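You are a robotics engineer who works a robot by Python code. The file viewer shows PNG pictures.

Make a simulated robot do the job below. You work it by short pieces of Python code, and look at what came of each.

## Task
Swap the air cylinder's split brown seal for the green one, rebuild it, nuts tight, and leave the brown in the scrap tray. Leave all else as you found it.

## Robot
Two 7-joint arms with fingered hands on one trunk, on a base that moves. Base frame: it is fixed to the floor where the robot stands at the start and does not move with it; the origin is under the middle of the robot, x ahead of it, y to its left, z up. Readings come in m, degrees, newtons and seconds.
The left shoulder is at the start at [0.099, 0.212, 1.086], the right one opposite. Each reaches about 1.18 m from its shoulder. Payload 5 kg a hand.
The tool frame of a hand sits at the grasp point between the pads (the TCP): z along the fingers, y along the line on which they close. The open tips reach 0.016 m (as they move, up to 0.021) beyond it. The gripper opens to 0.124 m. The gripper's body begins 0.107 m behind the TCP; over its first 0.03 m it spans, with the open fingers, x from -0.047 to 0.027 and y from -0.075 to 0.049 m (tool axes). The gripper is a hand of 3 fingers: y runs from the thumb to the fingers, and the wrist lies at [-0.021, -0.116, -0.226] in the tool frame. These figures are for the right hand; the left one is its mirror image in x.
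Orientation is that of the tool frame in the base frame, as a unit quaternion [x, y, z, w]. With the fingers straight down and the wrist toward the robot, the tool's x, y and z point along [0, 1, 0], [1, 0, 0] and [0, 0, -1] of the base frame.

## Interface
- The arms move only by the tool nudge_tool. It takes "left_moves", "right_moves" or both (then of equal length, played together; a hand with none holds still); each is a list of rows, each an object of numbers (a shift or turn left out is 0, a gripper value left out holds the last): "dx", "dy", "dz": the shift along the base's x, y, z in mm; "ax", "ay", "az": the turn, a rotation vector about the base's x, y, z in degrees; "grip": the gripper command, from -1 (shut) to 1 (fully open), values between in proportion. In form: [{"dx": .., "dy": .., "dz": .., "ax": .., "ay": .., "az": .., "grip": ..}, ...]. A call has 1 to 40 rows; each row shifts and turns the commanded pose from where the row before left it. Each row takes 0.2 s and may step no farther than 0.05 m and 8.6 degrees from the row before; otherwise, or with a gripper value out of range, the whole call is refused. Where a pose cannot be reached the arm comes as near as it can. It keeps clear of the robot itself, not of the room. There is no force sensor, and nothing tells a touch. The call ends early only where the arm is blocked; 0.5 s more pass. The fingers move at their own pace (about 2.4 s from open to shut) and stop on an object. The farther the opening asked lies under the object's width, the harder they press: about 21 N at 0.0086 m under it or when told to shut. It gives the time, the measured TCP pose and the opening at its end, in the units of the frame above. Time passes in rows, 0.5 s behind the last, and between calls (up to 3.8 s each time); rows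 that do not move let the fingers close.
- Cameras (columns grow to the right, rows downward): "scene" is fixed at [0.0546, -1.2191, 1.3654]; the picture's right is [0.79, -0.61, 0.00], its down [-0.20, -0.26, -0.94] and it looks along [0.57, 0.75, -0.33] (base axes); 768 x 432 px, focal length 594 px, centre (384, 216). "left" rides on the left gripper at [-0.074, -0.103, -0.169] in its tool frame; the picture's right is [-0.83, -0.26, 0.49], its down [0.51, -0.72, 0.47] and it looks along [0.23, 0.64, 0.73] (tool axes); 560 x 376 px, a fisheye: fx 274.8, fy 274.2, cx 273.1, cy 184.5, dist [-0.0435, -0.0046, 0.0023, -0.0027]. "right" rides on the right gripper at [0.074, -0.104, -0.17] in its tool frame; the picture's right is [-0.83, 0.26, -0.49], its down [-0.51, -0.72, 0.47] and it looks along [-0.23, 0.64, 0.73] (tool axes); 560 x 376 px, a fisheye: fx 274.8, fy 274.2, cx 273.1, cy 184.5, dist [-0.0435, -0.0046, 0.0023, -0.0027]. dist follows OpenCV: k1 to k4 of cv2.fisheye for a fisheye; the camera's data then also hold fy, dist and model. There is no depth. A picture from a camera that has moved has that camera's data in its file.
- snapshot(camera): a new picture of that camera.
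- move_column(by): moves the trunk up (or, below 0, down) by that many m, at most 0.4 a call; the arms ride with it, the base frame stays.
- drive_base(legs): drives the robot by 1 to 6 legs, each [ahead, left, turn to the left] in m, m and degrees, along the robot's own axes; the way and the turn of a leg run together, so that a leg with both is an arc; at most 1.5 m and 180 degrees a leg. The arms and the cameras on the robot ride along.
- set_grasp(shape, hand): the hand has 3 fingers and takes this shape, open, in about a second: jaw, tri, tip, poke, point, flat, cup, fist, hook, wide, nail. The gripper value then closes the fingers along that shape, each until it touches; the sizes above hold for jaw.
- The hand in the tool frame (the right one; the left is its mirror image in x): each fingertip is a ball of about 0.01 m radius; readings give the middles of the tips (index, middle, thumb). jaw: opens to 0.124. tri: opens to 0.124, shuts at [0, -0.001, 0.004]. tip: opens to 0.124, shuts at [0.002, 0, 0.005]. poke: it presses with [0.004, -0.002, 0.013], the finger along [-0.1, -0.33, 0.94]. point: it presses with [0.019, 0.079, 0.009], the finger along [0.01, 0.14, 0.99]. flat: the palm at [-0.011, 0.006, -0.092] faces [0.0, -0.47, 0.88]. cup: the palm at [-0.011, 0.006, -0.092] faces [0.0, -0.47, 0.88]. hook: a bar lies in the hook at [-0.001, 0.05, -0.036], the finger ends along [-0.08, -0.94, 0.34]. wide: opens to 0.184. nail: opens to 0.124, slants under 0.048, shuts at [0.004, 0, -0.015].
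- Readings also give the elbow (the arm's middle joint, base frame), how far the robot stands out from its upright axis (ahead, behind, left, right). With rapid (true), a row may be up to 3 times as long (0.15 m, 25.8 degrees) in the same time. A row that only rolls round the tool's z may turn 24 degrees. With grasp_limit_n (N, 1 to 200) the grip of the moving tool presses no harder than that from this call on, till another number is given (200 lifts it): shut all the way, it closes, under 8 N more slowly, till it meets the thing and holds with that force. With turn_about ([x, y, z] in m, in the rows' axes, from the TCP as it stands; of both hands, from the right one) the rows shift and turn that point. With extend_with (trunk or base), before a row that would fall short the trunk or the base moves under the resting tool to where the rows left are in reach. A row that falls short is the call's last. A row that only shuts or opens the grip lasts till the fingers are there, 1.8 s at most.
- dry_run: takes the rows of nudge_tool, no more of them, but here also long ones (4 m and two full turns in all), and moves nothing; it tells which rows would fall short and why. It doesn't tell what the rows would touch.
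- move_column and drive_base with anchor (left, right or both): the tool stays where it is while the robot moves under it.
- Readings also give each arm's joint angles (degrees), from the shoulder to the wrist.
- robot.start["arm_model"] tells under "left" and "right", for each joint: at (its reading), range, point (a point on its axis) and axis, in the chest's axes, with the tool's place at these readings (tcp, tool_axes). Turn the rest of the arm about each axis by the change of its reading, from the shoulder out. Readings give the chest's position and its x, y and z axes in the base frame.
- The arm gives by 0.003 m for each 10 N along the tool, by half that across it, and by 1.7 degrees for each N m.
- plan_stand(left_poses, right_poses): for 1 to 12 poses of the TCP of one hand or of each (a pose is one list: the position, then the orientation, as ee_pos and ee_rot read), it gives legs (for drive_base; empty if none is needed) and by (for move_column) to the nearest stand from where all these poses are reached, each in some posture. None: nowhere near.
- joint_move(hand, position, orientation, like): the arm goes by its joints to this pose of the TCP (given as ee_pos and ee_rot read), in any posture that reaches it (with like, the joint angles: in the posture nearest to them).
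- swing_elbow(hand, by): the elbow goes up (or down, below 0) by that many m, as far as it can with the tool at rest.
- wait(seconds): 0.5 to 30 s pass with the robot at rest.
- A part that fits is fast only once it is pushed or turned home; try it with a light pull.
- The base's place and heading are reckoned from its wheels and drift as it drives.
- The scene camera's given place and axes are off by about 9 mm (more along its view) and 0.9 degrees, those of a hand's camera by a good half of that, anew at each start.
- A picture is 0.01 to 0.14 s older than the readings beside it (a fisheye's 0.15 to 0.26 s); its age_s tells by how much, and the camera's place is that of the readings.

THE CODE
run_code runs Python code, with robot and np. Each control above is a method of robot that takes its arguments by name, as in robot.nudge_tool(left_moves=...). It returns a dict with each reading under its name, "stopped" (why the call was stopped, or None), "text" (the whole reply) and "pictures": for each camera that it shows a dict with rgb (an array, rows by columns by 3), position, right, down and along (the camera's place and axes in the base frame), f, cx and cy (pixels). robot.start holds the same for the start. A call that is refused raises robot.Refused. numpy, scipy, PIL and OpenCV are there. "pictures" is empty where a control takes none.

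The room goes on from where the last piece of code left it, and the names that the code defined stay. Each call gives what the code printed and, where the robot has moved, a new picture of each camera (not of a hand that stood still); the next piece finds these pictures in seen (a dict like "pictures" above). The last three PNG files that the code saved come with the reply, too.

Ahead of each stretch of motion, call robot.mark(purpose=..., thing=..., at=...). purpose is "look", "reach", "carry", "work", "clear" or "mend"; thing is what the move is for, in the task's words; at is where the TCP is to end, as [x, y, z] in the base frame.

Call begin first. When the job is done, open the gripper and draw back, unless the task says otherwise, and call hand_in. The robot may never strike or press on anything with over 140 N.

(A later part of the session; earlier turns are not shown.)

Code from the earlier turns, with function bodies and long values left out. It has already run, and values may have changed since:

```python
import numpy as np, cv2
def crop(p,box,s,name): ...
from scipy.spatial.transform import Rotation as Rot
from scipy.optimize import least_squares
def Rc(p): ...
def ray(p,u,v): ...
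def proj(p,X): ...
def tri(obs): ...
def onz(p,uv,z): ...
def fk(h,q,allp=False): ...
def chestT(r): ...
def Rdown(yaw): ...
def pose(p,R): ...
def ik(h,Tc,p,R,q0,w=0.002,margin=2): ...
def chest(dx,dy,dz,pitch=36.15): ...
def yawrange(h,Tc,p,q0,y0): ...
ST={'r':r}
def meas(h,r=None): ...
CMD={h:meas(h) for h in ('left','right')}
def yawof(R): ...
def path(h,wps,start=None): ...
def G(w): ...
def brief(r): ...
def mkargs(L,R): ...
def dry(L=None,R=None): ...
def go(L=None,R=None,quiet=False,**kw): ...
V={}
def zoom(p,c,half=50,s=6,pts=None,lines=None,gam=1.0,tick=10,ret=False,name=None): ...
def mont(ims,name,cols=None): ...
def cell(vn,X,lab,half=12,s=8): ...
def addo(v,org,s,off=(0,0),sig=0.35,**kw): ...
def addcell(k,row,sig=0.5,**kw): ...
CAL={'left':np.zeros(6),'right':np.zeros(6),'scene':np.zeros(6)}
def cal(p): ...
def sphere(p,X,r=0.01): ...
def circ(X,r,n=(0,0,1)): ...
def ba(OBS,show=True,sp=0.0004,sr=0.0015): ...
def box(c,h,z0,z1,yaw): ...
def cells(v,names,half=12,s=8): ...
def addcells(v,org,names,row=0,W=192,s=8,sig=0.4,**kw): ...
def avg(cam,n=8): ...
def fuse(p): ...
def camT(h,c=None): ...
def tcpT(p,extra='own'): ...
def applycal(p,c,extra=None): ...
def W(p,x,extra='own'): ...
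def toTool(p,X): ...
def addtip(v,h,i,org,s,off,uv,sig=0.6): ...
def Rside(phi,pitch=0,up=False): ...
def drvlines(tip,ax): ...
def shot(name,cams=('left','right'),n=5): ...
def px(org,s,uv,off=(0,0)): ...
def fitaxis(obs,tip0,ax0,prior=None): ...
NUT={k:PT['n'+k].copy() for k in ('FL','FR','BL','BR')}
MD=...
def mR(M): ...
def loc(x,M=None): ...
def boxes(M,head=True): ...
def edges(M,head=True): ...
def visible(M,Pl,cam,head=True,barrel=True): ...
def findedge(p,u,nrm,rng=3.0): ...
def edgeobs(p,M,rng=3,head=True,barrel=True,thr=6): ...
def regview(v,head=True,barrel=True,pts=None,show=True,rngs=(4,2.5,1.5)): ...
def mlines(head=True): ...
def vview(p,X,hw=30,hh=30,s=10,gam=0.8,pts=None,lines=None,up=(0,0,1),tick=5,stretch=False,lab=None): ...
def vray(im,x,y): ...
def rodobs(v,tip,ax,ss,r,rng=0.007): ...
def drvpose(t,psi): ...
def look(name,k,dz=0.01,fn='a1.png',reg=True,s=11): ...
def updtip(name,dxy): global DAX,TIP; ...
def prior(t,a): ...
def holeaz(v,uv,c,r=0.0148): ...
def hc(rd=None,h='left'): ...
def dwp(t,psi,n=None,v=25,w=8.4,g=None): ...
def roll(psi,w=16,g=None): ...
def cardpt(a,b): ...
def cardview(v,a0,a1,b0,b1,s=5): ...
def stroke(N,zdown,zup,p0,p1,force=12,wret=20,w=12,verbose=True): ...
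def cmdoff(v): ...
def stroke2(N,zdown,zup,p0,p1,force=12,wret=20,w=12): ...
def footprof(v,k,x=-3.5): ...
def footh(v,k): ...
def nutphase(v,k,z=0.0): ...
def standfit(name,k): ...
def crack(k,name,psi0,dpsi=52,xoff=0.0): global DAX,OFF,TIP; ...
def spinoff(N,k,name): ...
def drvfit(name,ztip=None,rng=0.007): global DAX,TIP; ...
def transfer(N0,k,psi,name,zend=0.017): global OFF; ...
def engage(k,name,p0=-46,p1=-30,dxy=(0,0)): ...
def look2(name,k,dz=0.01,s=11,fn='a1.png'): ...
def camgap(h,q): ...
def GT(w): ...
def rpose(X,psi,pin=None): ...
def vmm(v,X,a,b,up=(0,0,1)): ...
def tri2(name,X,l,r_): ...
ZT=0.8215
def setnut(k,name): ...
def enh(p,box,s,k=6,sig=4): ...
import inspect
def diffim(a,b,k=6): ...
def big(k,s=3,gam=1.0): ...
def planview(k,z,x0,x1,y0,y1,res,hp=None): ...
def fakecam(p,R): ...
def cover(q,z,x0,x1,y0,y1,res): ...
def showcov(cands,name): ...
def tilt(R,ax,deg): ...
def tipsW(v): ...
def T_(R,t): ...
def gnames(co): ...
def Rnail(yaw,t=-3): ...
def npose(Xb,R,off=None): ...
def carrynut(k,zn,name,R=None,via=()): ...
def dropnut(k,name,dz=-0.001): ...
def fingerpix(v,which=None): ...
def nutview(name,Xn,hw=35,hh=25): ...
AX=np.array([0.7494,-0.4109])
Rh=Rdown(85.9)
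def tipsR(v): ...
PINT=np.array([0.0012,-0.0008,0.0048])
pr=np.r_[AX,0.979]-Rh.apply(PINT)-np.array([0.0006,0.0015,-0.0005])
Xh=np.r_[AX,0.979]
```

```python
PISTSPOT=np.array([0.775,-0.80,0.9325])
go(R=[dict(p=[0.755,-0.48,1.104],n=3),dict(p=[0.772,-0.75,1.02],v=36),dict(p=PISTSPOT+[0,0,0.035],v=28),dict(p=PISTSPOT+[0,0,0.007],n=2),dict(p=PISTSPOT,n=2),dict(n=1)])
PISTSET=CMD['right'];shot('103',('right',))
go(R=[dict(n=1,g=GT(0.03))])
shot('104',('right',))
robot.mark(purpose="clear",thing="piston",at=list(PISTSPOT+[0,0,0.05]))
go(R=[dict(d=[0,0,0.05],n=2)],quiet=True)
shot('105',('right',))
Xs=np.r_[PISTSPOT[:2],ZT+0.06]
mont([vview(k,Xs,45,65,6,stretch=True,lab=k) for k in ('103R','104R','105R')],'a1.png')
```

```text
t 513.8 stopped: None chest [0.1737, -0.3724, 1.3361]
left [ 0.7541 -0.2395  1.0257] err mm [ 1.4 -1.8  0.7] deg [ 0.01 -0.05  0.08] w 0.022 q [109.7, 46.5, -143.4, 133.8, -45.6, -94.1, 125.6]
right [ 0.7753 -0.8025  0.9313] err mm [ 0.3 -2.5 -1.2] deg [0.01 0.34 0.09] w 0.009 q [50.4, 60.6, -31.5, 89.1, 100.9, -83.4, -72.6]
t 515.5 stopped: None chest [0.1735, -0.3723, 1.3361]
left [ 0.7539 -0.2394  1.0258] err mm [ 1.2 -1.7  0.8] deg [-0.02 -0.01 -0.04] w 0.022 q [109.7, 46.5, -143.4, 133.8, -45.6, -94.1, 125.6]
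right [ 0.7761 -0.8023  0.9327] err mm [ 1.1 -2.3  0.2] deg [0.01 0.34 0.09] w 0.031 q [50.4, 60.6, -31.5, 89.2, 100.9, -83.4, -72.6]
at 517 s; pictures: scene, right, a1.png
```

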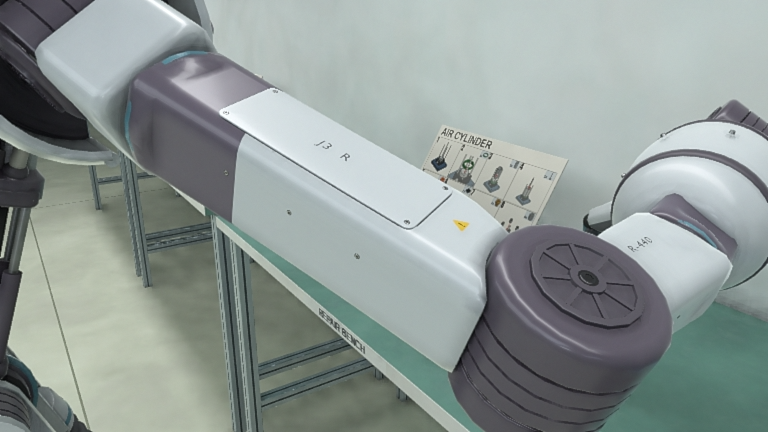

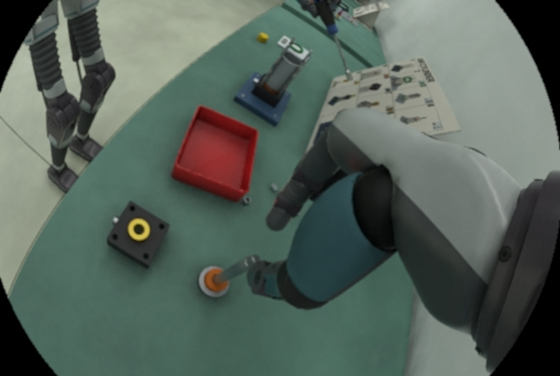

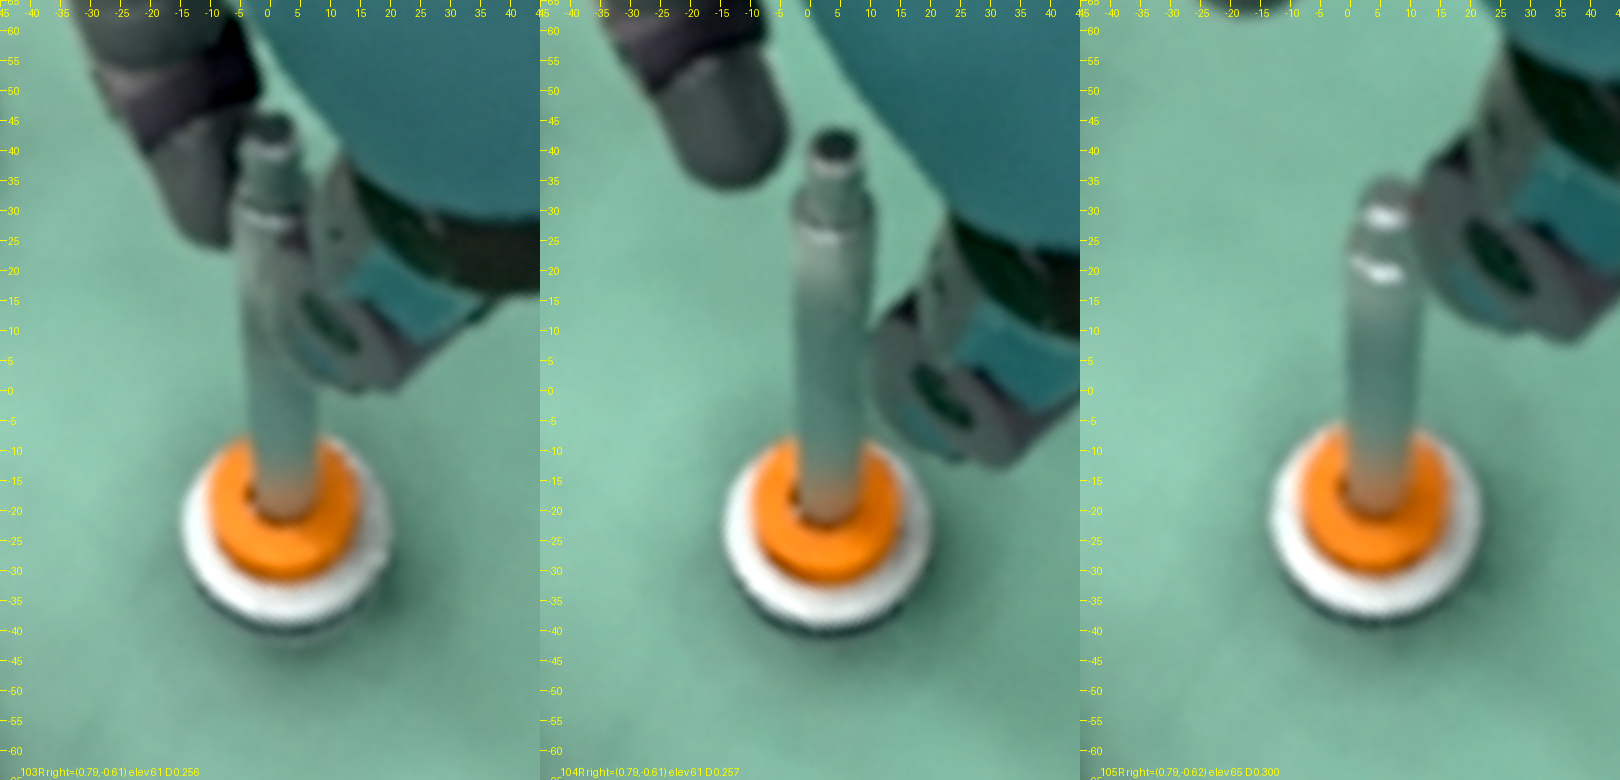

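```python
def lfix(name):
    p=V[name+'L'];p['T']=V['93L']['T'].copy();p['extra']=V['93L']['extra'].copy()
Rbar=Rdown(85.9)*Rot.from_euler('y',-20,degrees=True);print(Rbar.as_matrix())
```

```text
[[-0.9373  0.0715  0.3411]
 [ 0.0672  0.9974 -0.0245]
 [-0.342   0.     -0.9397]]
at 517 s; pictures: none, as the robot has not moved
```

```python
RODS={k:NUT[k][:2].copy() for k in NUT};RODR=0.0029;RODTOP=0.9688
def rodedges(q,barrel):
    Xs=[];Ts=[];c=q['position']
    for k,xy in RODS.items():
        d=xy-c[:2];d/=np.linalg.norm(d);n=np.array([-d[1],d[0]])
        for z in np.linspace(0.872,0.955,9):
            for s in(-1,1):
                Xs.append(np.r_[xy+s*RODR*n,z]);Ts.append([0,0,1.])
    Xs=np.array(Xs);Ts=np.array(Ts);ok=np.ones(len(Xs),bool)
    if barrel:
        for i,x in enumerate(Xs):
            t=np.linspace(0,0.4,200)[:,None];P=x+(c-x)*t;rr=np.hypot(P[:,0]-AX[0],P[:,1]-AX[1])
            ok[i]=not((rr<0.0235)&(P[:,2]<0.94)).any()
    return Xs[ok],Ts[ok]
def reg2(v,barrel=False,show=True,rngs=(3,2,1.2),init=None):
    p=V[v];e=(np.array(init) if init is not None else p.get('extra',np.zeros(6))).copy();p['extra']=e
    for rng in rngs:
        ix,uv,n=edgeobs(p,MD,rng,False,barrel);X=loc(edges(MD,False)[0][ix]);q=cal(p)
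        Xr,Tr=rodedges(q,barrel);u=proj(q,Xr);t=proj(q,Xr+Tr*1e-3)-u;t/=np.linalg.norm(t,axis=1)[:,None];nr=np.stack([-t[:,1],t[:,0]],1)
        H,Wd=p['rgb'].shape[:2];ok=(u[:,0]>5)&(u[:,0]<Wd-5)&(u[:,1]>5)&(u[:,1]<H-5)
        Xr,u,nr=Xr[ok],u[ok],nr[ok];off,g=findedge(p,u,nr,min(rng,1.8));ok=g>5
        X=np.r_[X,Xr[ok]];uv=np.r_[uv,(u+nr*off[:,None])[ok]];n=np.r_[n,nr[ok]]
        def f(e):
            q=applycal(p,CAL[p['cam']],e);r_=((proj(q,X)-uv)*n).sum(1)/0.6
            return np.r_[np.sign(r_)*np.sqrt(np.log1p(r_**2)),e/np.r_[[0.0015]*3,[0.002]*3]]
        e=least_squares(f,e,x_scale=0.001).x;p['extra']=e
    if show: print(v,'n',len(X),'rods',ok.sum(),'med',np.round(np.median(np.abs(f(e)[:len(X)]))*0.6,2),'E',np.round(e[:3]*1000,1),np.round(np.degrees(e[3:]),2))
ER=np.array([-0.0005,0.003,0.0003,0,0,0])
pb=np.r_[AX,0.925]-Rbar.apply(PINT)-np.array([-0.0003,0.002,0.0005])
robot.mark(purpose="reach",thing="barrel",at=list(pb))
go(R=[dict(p=[0.765,-0.70,1.02],g=GT(0.066),v=40),dict(p=np.r_[pb[0]-0.003,pb[1]-0.02,1.01],R=Rbar,v=42),dict(p=np.r_[pb[:2],0.985],n=1),dict(p=pb+[0,0,0.015],n=3),dict(p=pb,n=2),dict(n=1)],grasp_limit_n=18)
shot('106');lfix('106');reg2('106R',True,init=ER)
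print(tipsR('106'))
Xh=np.r_[AX,0.925]
mont([vview('106'+c,Xh,60,65,7,stretch=True,pts=[Xh],lines=[sphere(V['106'+c],x,0.0095) for x in tipsR('106')]+[circ(np.r_[AX,0.939],0.0222)]) for c in 'LR'],'a1.png')
```

```text
t 520.2 stopped: None chest [0.1732, -0.3722, 1.3366]
left [ 0.7539 -0.2393  1.026 ] err mm [ 1.2 -1.6  1. ] deg [-0.02 -0.01 -0.04] w 0.022 q [109.6, 46.4, -143.4, 133.8, -45.6, -94.1, 125.7]
right [ 0.7504 -0.4134  0.9292] err mm [ 1.2 -1.3 -0.2] deg [-0.3   0.54 -0.03] w 0.064 q [52.9, 39.7, -47.9, 119.0, 57.9, -67.2, -34.5]
106R n 89 rods 34 med 0.24 E [-0.7  3.4 -1.1] [0.07 0.03 0.02]
[array([ 0.7546, -0.3675,  0.9238]), array([ 0.742 , -0.4143,  0.9867]), array([ 0.7479, -0.4538,  0.9256])]
at 520 s; pictures: scene, right, a1.png
```

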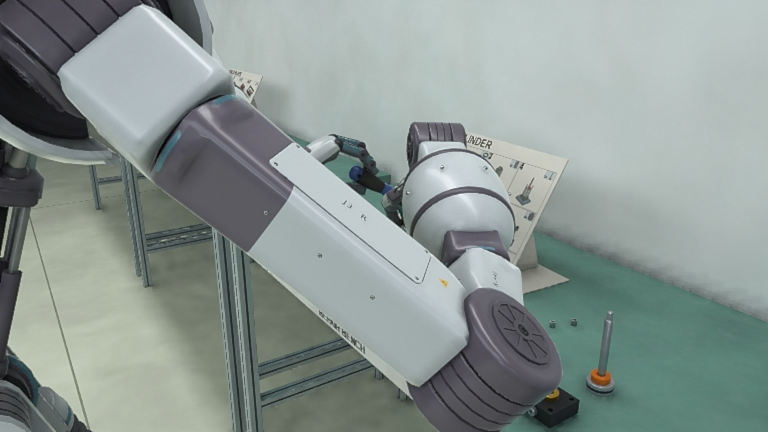

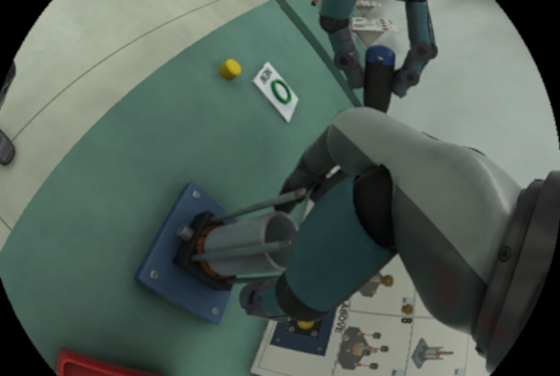

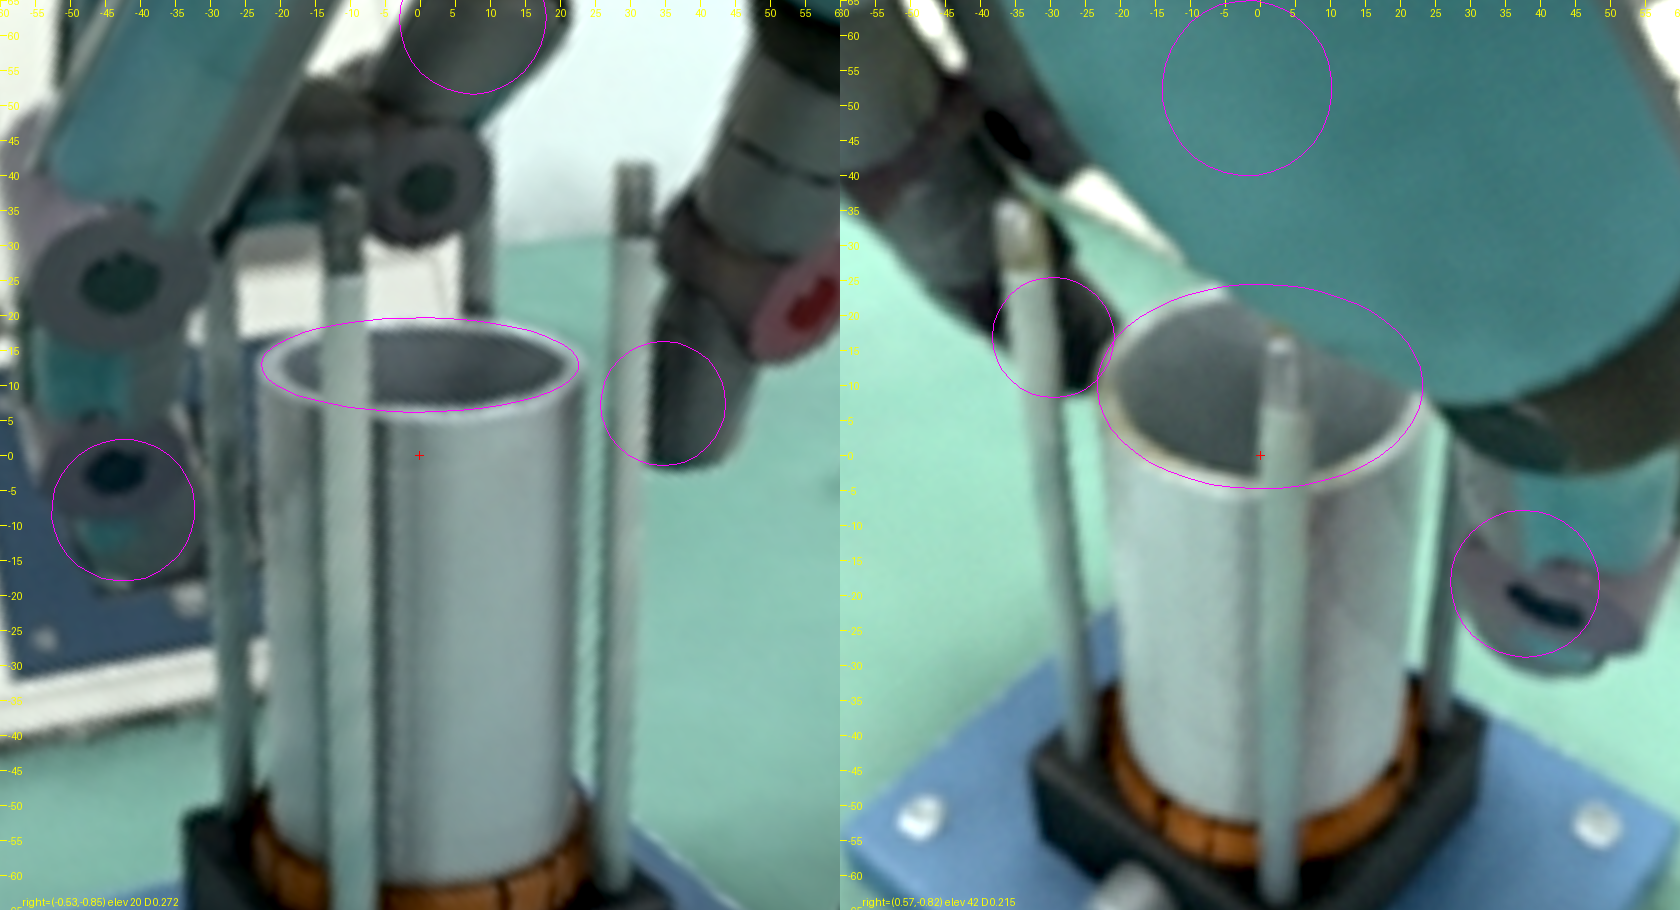

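```python
go(R=[dict(d=[-0.001,0.0008,0],n=1)],quiet=True)
go(R=[dict(n=1,g=-1)],grasp_limit_n=18);print(ST['r']['right_fingertips'])
BARGRIP=CMD['right'];shot('107');lfix('107');reg2('107R',True,init=ER)
robot.mark(purpose="work",thing="barrel",at=list(CMD['right'][0]+[0,0,0.02]))
go(R=[dict(d=[0,0,0.006],n=2),dict(d=[0,0,0.014],n=3)])
shot('108');lfix('108');reg2('108R',True,init=ER)
mont([vview(k,np.r_[AX,0.91],55,75,6,stretch=True) for k in ('107L','108L','108R')],'a1.png')
```

```text
t 522.7 stopped: None chest [0.1732, -0.3722, 1.3366]
left [ 0.7539 -0.2394  1.0259] err mm [ 1.2 -1.7  0.9] deg [-0.02 -0.01 -0.04] w 0.022 q [109.6, 46.4, -143.4, 133.8, -45.6, -94.1, 125.7]
right [ 0.7491 -0.4138  0.9291] err mm [ 0.9 -2.5 -0.3] deg [-0.19  0.54 -0.01] w 0.0401 q [52.9, 39.6, -47.9, 119.1, 57.8, -67.2, -34.4]
[[0.0014, 0.0291, 0.0054], [-0.0124, -0.0035, -0.0658], [0.0005, -0.0312, 0.0028]]
107R n 89 rods 33 med 0.27 E [ 0.7  3.9 -1. ] [ 0.08  0.01 -0.02]
t 524.0 stopped: None chest [0.1731, -0.3723, 1.3366]
left [ 0.7539 -0.2394  1.026 ] err mm [ 1.2 -1.7  1. ] deg [ 0.01 -0.05  0.08] w 0.022 q [109.6, 46.4, -143.4, 133.8, -45.6, -94.1, 125.7]
right [ 0.7497 -0.4116  0.9492] err mm [ 1.5 -0.3 -0.2] deg [-0.28  0.43 -0.14] w 0.0401 q [54.3, 39.5, -47.4, 120.0, 58.8, -69.0, -33.2]
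108R n 83 rods 33 med 0.21 E [ 0.   2.3 -4.4] [0.08 0.05 0.01]
at 524 s; pictures: scene, right, a1.png
```

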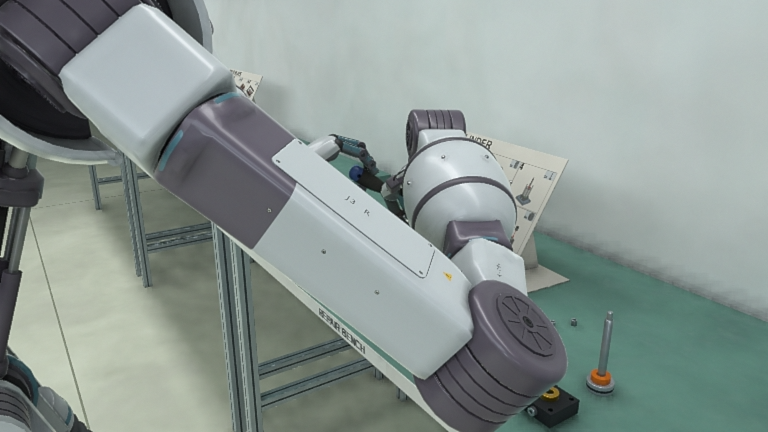

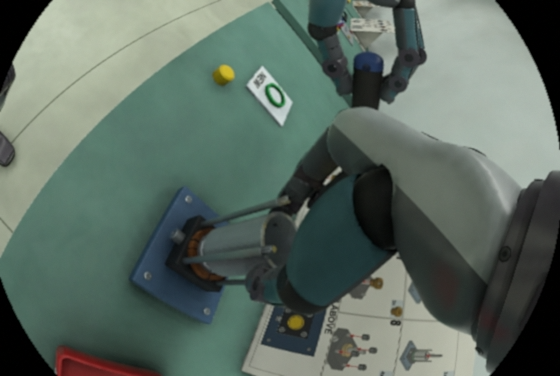

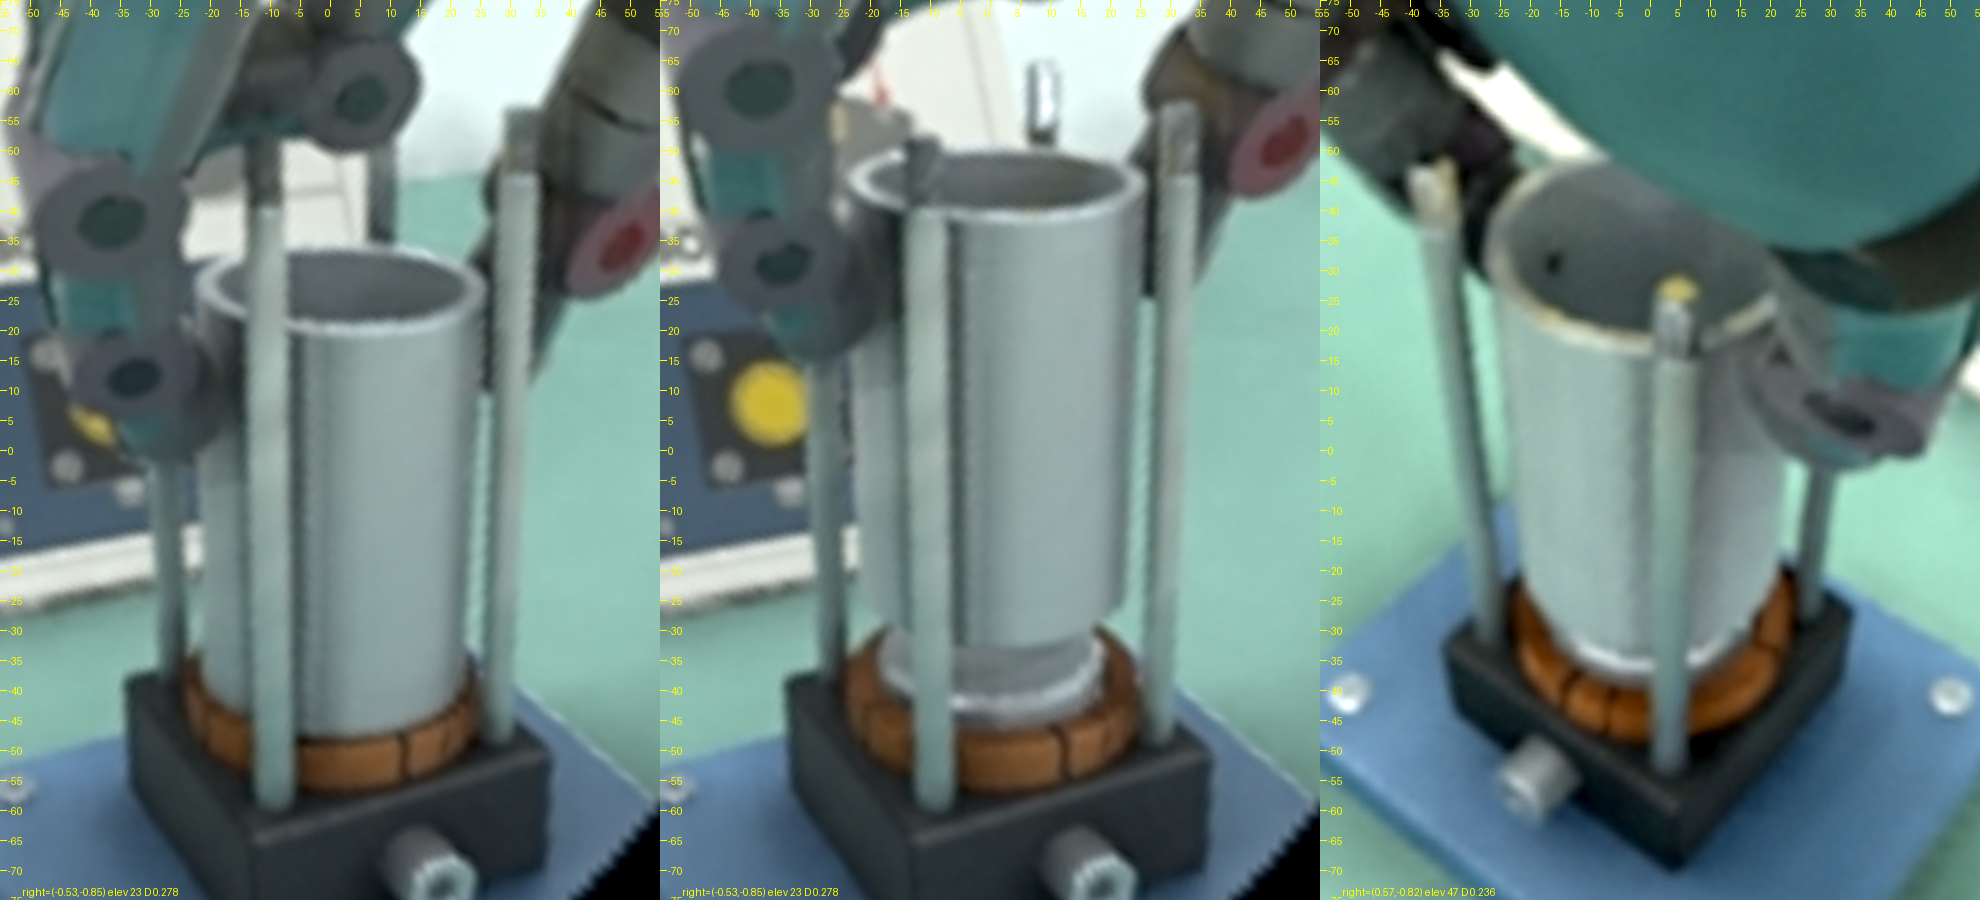

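```python
robot.mark(purpose="carry",thing="barrel",at=[0.885,-0.79,0.89])
go(R=[dict(d=[0,0,0.102],n=7)])
shot('109');lfix('109');reg2('109R',False,init=ER)
mont([vview('109L',np.r_[AX,1.01],50,75,6,stretch=True),vview('109L',np.r_[AX,0.86],45,35,12,stretch=True)],'a1.png')
mont([vview('109R',np.r_[AX,0.86],45,35,12,stretch=True),vview('109R',[0.775,-0.07,0.826],45,35,12,stretch=True)],'a2.png')
```

```text
t 525.9 stopped: None chest [0.1732, -0.3722, 1.3365]
left [ 0.7539 -0.2394  1.0256] err mm [ 1.2 -1.7  0.6] deg [-0.02 -0.01 -0.04] w 0.0221 q [109.6, 46.4, -143.4, 133.8, -45.6, -94.1, 125.7]
right [ 0.7483 -0.4135  1.0501] err mm [ 0.1 -2.2 -1.3] deg [-0.28  0.65 -0.14] w 0.0401 q [62.3, 38.9, -44.2, 123.4, 65.1, -77.1, -28.2]
109R n 119 rods 49 med 0.2 E [ 0.7  2.9 -1.7] [ 0.07 -0.02  0.04]
at 526 s; pictures: scene, right
```

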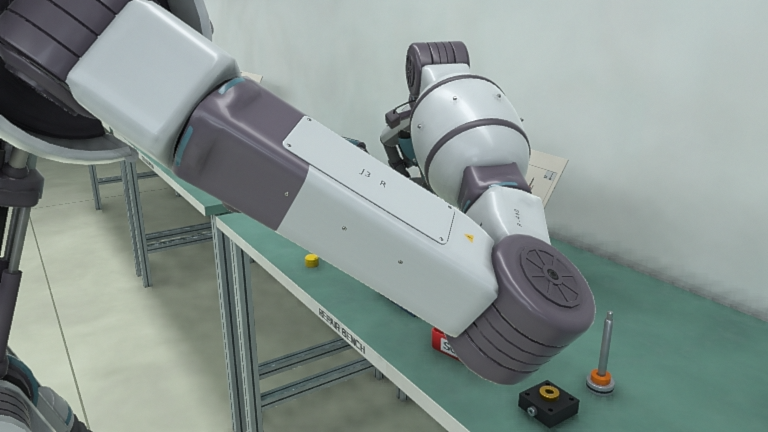

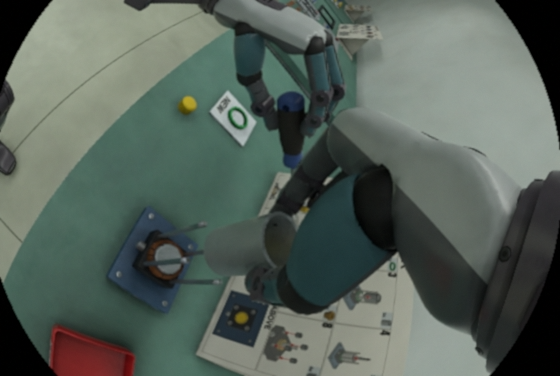

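```python
mont([vview('109L',np.r_[AX,1.01],50,65,7,stretch=True),vview('109L',np.r_[AX,0.86],40,35,12,stretch=True,lines=[circ(np.r_[AX,0.856],0.0255),circ(np.r_[AX,0.864],0.0255),circ(np.r_[AX,0.873],0.018)])],'a1.png')
mont([vview('109R',np.r_[AX,0.86],40,35,12,stretch=True),vview('109R',[0.775,-0.07,0.826],40,35,12,stretch=True)],'a2.png')
```

```text
at 526 s; pictures: a1.png, a2.png
```

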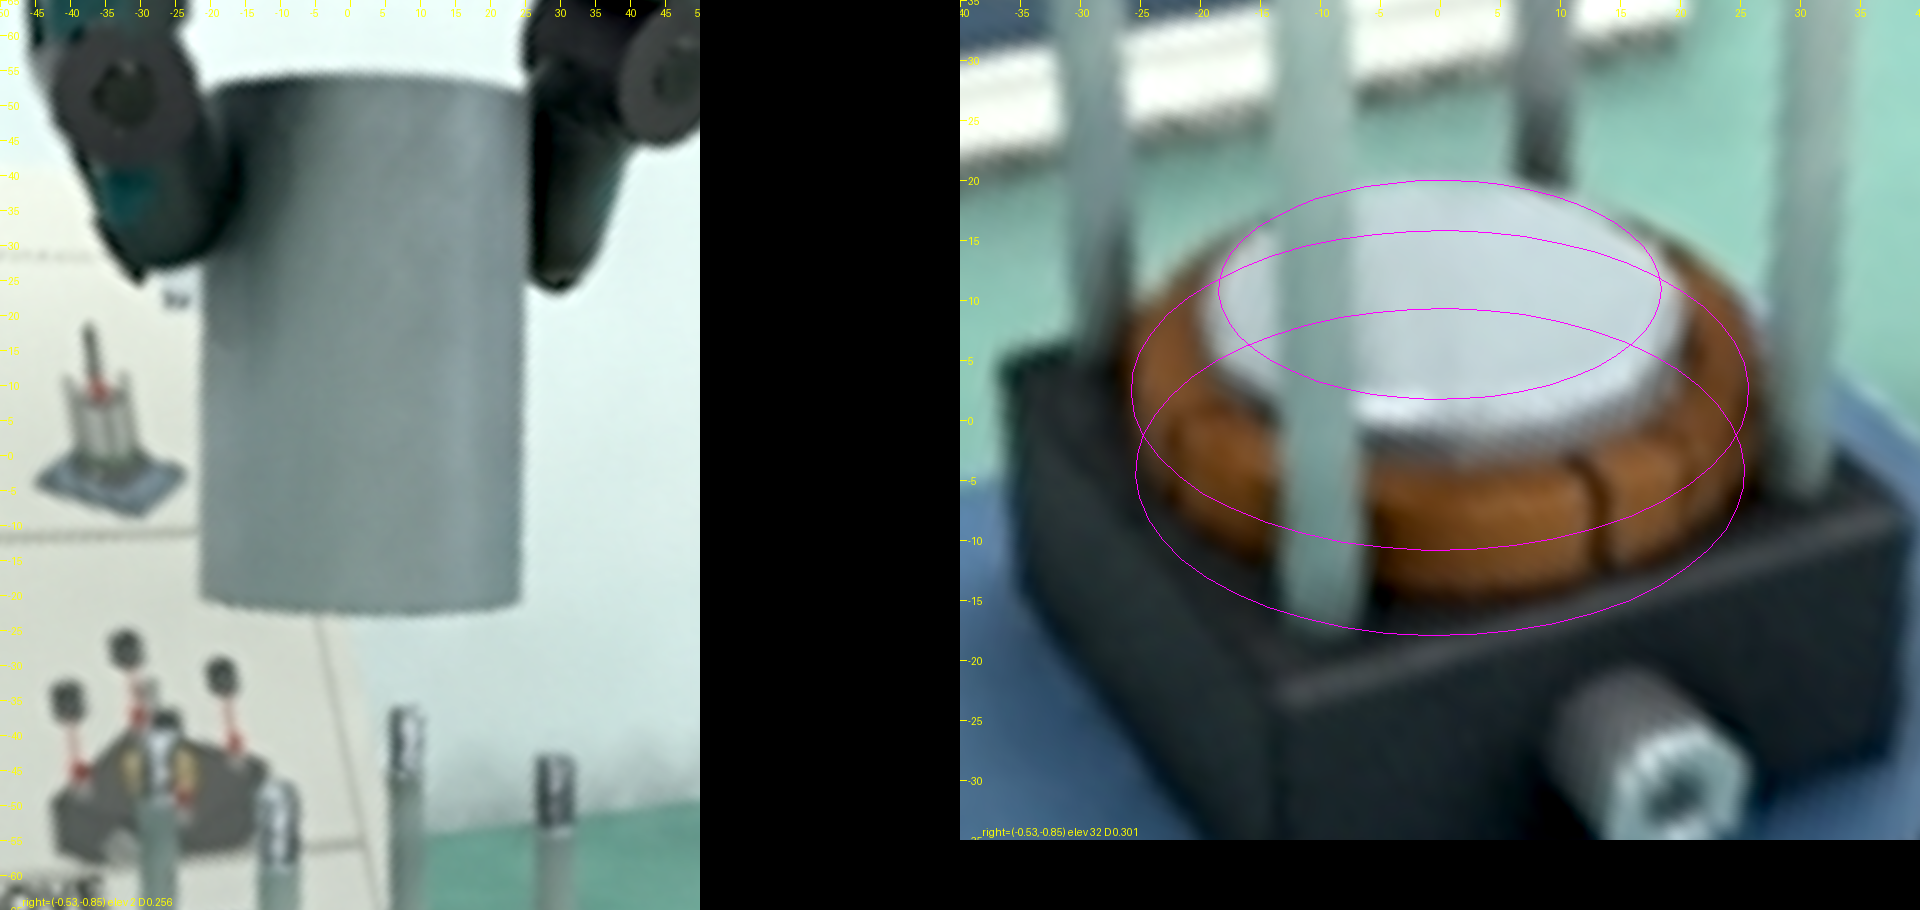

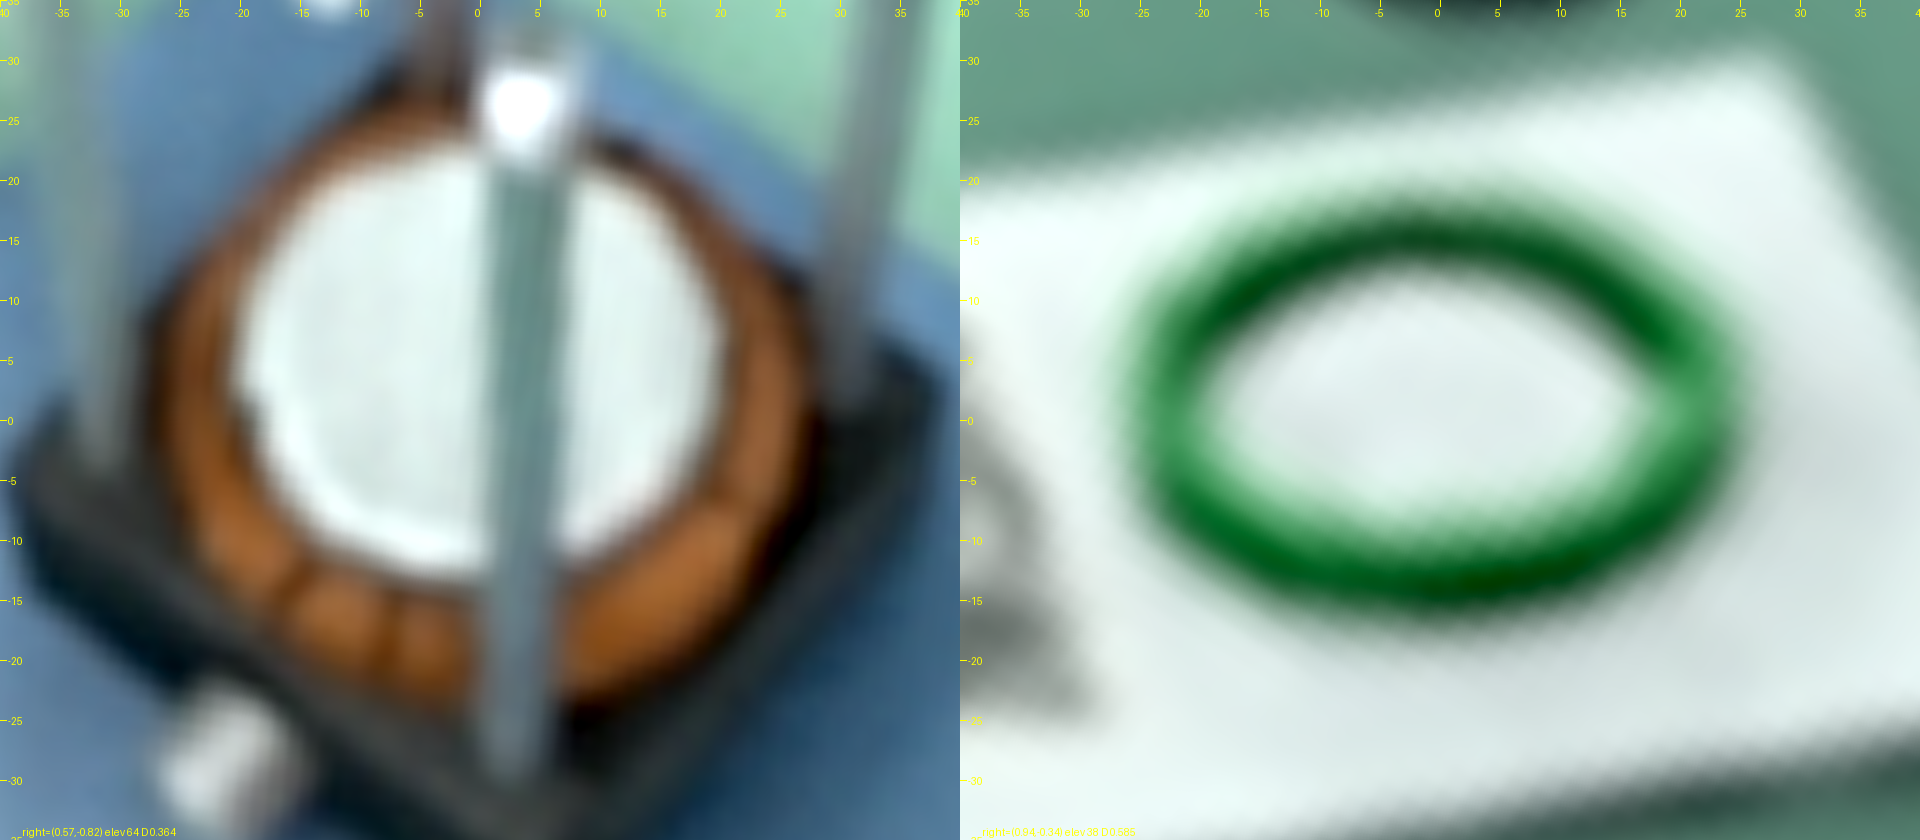

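```python
BARSPOT=np.array([0.885,-0.785,0.8838])
go(R=[dict(p=[0.76,-0.48,1.052],n=3),dict(p=[0.865,-0.69,1.01],v=36),dict(p=[0.885,-0.775,0.96],v=34),dict(p=BARSPOT+[0,0,0.035],v=28),dict(p=BARSPOT+[0,0,0.007],n=2),dict(p=BARSPOT,n=2),dict(n=1)])
BARSET=CMD['right'];shot('110',('right',))
go(R=[dict(n=1,g=GT(0.066))])
shot('111',('right',))
robot.mark(purpose="clear",thing="barrel",at=list(BARSPOT+[0,0,0.05]))
go(R=[dict(d=[0,0,0.05],n=2)],quiet=True)
shot('112',('right',))
Xs=np.r_[BARSPOT[:2],ZT+0.045]
mont([vview(k,Xs,50,60,6,stretch=True,lab=k) for k in ('110R','111R','112R')],'a1.png')
```

```text
t 530.2 stopped: None chest [0.1735, -0.3724, 1.3362]
left [ 0.7541 -0.2395  1.0262] err mm [ 1.4 -1.8  1.2] deg [ 0.01 -0.05  0.08] w 0.022 q [109.7, 46.5, -143.4, 133.8, -45.6, -94.1, 125.6]
right [ 0.885  -0.7867  0.8849] err mm [ 0.  -1.7  1.1] deg [-0.22  0.07  0.1 ] w 0.0384 q [50.5, 53.4, -31.5, 83.1, 92.2, -67.5, -86.4]
t 531.7 stopped: None chest [0.1734, -0.3723, 1.3362]
left [ 0.7539 -0.2394  1.0258] err mm [ 1.2 -1.7  0.8] deg [-0.02 -0.01 -0.04] w 0.022 q [109.7, 46.5, -143.4, 133.8, -45.6, -94.1, 125.7]
right [ 0.8849 -0.7866  0.8847] err mm [-0.1 -1.6  0.9] deg [-0.22  0.07  0.1 ] w 0.0655 q [50.5, 53.4, -31.5, 83.0, 92.2, -67.6, -86.4]
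at 533 s; pictures: scene, right, a1.png
```

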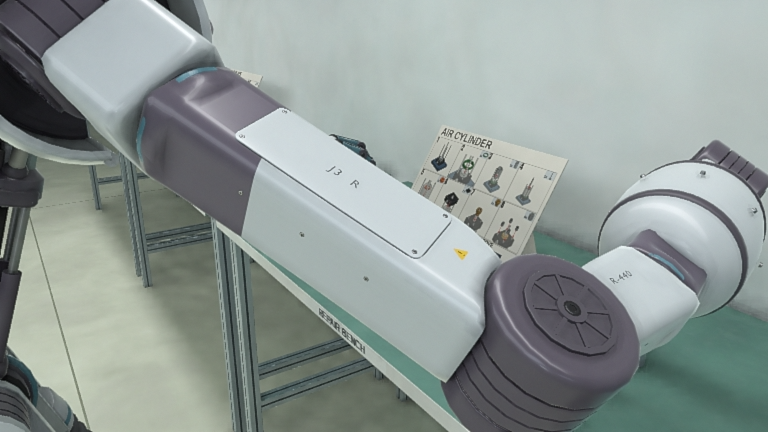

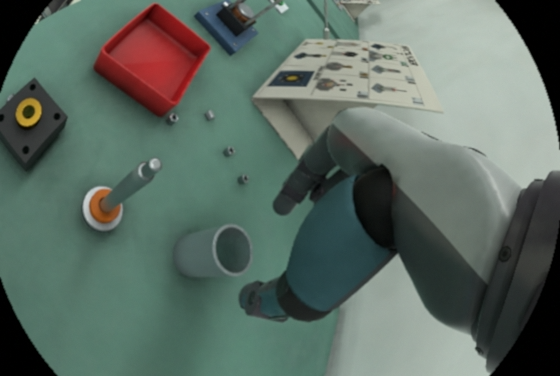

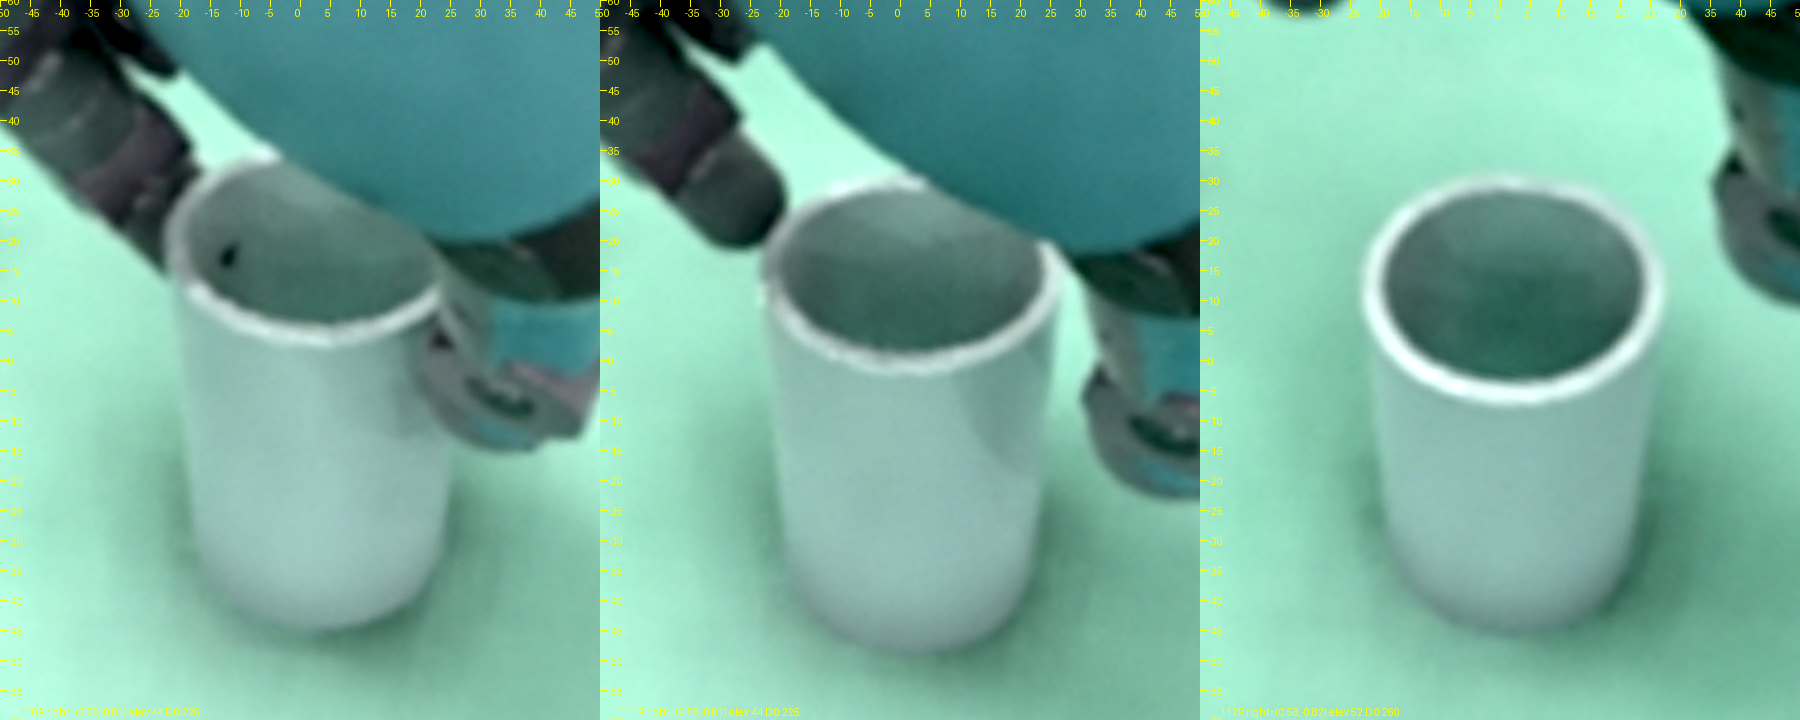

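```python
def sq(h,z): return loc([[h,h,z],[h,-h,z],[-h,-h,z],[-h,h,z],[h,h,z]])
reg2('109L',False)
ln=[sq(0.029,0.857),sq(0.029,0.8336),circ(np.r_[AX,0.8645],0.026),circ(np.r_[AX,0.872],0.018)]
mont([vview(k,np.r_[AX,0.855],42,38,11,stretch=True,gam=0.6,lines=ln) for k in('109L','109R')],'a1.png')
ks=[k for k in V if k[-1] in 'RL' and 'T' in V[k]]
out=[]
for k in ks:
    q=cal(V[k]);d=np.r_[AX,0.86]-q['position'];D=np.linalg.norm(d);u=proj(q,np.r_[AX,0.86])
    if 20<u[0]<540 and 20<u[1]<356 and d@q['along']>0: out.append((round(np.degrees(np.arcsin(-d[2]/D))),round(D,2),k))
print(sorted(out)[:14])
```

```text
109L n 117 rods 70 med 0.17 E [-0.9 -0.   0. ] [ 0.03 -0.05  0.01]
[(17, np.float64(0.53), '96R'), (17, np.float64(0.53), '97R'), (23, np.float64(0.55), '98R'), (24, np.float64(0.3), '78aR'), (24, np.float64(0.32), '85R'), (25, np.float64(0.37), '10L'), (25, np.float64(0.37), '8L'), (25, np.float64(0.37), '91bR'), (25, np.float64(0.37), '9L'), (25, np.float64(0.41), '13R'), (26, np.float64(0.37), '11R'), (26, np.float64(0.55), '103R'), (27, np.float64(0.31), '77R'), (27, np.float64(0.33), '86bR')]
at 533 s; pictures: a1.png
```

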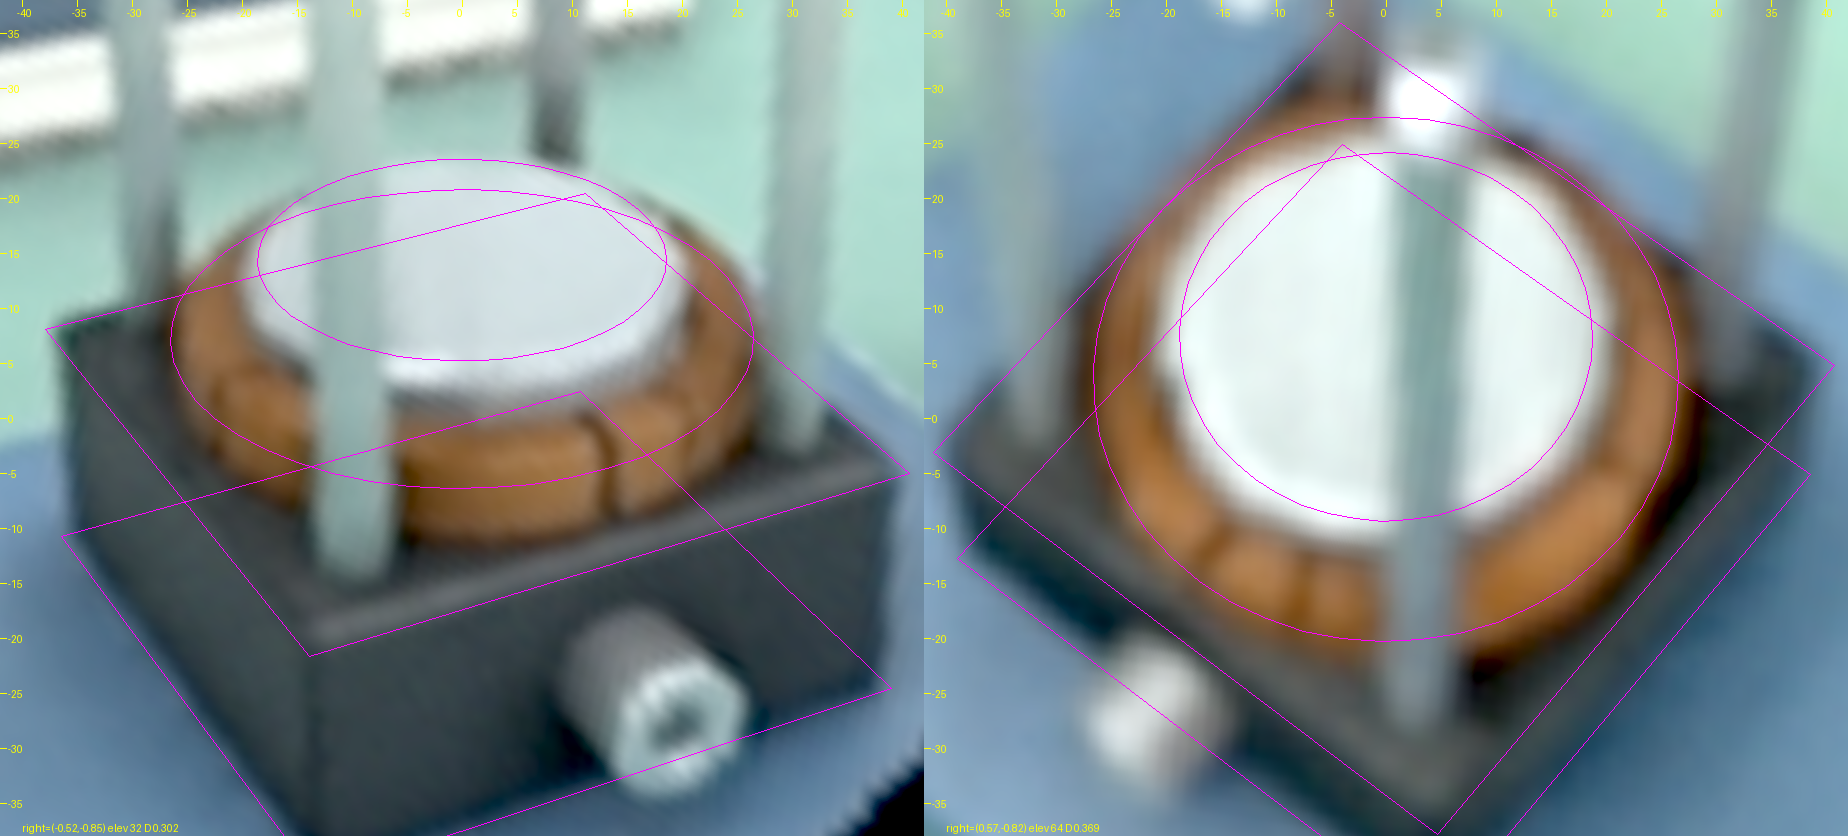

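```python
Rs=Rside(85.9,30,True);print(Rs.as_matrix())
ZB=0.858
ps=np.r_[AX,ZB+0.009]-Rs.apply(PINT)-np.array([0,0.002,0])
wp=[dict(p=[0.85,-0.70,1.02],n=3),dict(p=[0.745,-0.52,0.97],R=Rs,g=GT(0.076)),dict(p=ps+[0,-0.05,0.035],v=30),dict(p=ps+[0,0,0.015],v=20)]
dry(R=wp+[dict(p=ps)])
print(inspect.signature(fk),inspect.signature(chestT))
def simpath(h,wps,every=2):
    rows,_=path(h,wps);p,R=CMD[h];q=np.array(ST['r'][h+'_joint angles']);Tc=chestT(ST['r'])
    for i,r in enumerate(rows):
        p=p+np.array([r['dx'],r['dy'],r['dz']])/1000;R=Rot.from_rotvec(np.radians([r['ax'],r['ay'],r['az']]))*R
        q,e=ik(h,Tc,p,R,q)
        if i%every==0 or i==len(rows)-1:
            T,pts=fk(h,q,True);pts=np.array([Tc[:3,:3]@x+Tc[:3,3] for x in pts])
            print(i,np.round(p,3),'q',np.round(q),'elbow',np.round(pts[3],2),'wrist',np.round(pts[5],2),'e',round(e,4),camgap(h,q))
simpath('right',wp+[dict(p=ps)])
```

```text
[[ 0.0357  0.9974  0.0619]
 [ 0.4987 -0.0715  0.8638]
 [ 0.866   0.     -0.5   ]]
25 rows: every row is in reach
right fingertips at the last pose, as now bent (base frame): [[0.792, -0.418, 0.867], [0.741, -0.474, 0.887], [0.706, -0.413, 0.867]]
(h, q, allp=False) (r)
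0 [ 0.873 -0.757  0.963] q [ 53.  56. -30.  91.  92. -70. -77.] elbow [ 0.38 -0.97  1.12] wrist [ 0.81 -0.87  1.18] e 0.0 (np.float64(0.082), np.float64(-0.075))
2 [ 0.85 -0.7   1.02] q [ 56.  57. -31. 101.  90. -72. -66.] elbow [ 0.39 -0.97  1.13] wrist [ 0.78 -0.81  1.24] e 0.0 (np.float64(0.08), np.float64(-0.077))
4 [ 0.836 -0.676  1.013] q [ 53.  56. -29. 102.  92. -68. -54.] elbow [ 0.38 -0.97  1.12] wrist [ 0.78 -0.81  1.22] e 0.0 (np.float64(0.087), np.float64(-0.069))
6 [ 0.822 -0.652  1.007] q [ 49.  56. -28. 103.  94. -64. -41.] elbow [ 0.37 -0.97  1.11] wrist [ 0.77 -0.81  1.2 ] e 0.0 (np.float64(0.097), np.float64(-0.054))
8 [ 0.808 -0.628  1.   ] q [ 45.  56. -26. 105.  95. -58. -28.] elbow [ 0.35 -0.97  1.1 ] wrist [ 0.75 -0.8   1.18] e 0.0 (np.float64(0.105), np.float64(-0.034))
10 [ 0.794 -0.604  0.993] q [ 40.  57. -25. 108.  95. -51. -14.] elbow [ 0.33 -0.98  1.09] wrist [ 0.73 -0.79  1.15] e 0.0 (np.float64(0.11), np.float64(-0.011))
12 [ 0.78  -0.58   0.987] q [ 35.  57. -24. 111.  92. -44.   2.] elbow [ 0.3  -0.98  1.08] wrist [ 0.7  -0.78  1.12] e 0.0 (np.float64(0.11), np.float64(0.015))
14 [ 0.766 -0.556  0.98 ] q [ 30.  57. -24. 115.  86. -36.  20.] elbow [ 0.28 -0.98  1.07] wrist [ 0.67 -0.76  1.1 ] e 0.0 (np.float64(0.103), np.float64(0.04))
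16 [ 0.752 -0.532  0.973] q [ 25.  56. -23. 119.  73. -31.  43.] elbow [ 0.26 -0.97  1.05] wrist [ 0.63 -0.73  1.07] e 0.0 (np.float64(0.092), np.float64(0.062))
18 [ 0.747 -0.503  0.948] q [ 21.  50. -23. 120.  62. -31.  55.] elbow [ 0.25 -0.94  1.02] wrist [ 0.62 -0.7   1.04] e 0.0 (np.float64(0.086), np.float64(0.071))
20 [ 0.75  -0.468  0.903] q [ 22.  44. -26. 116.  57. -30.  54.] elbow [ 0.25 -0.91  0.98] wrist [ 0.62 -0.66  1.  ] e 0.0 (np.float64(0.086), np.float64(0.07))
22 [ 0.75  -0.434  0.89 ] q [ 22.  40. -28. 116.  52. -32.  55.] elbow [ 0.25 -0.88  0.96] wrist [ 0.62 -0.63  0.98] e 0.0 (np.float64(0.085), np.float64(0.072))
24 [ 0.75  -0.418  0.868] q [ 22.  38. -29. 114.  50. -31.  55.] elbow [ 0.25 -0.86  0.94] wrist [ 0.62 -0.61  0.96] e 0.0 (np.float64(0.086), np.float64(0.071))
at 533 s; pictures: scene
```

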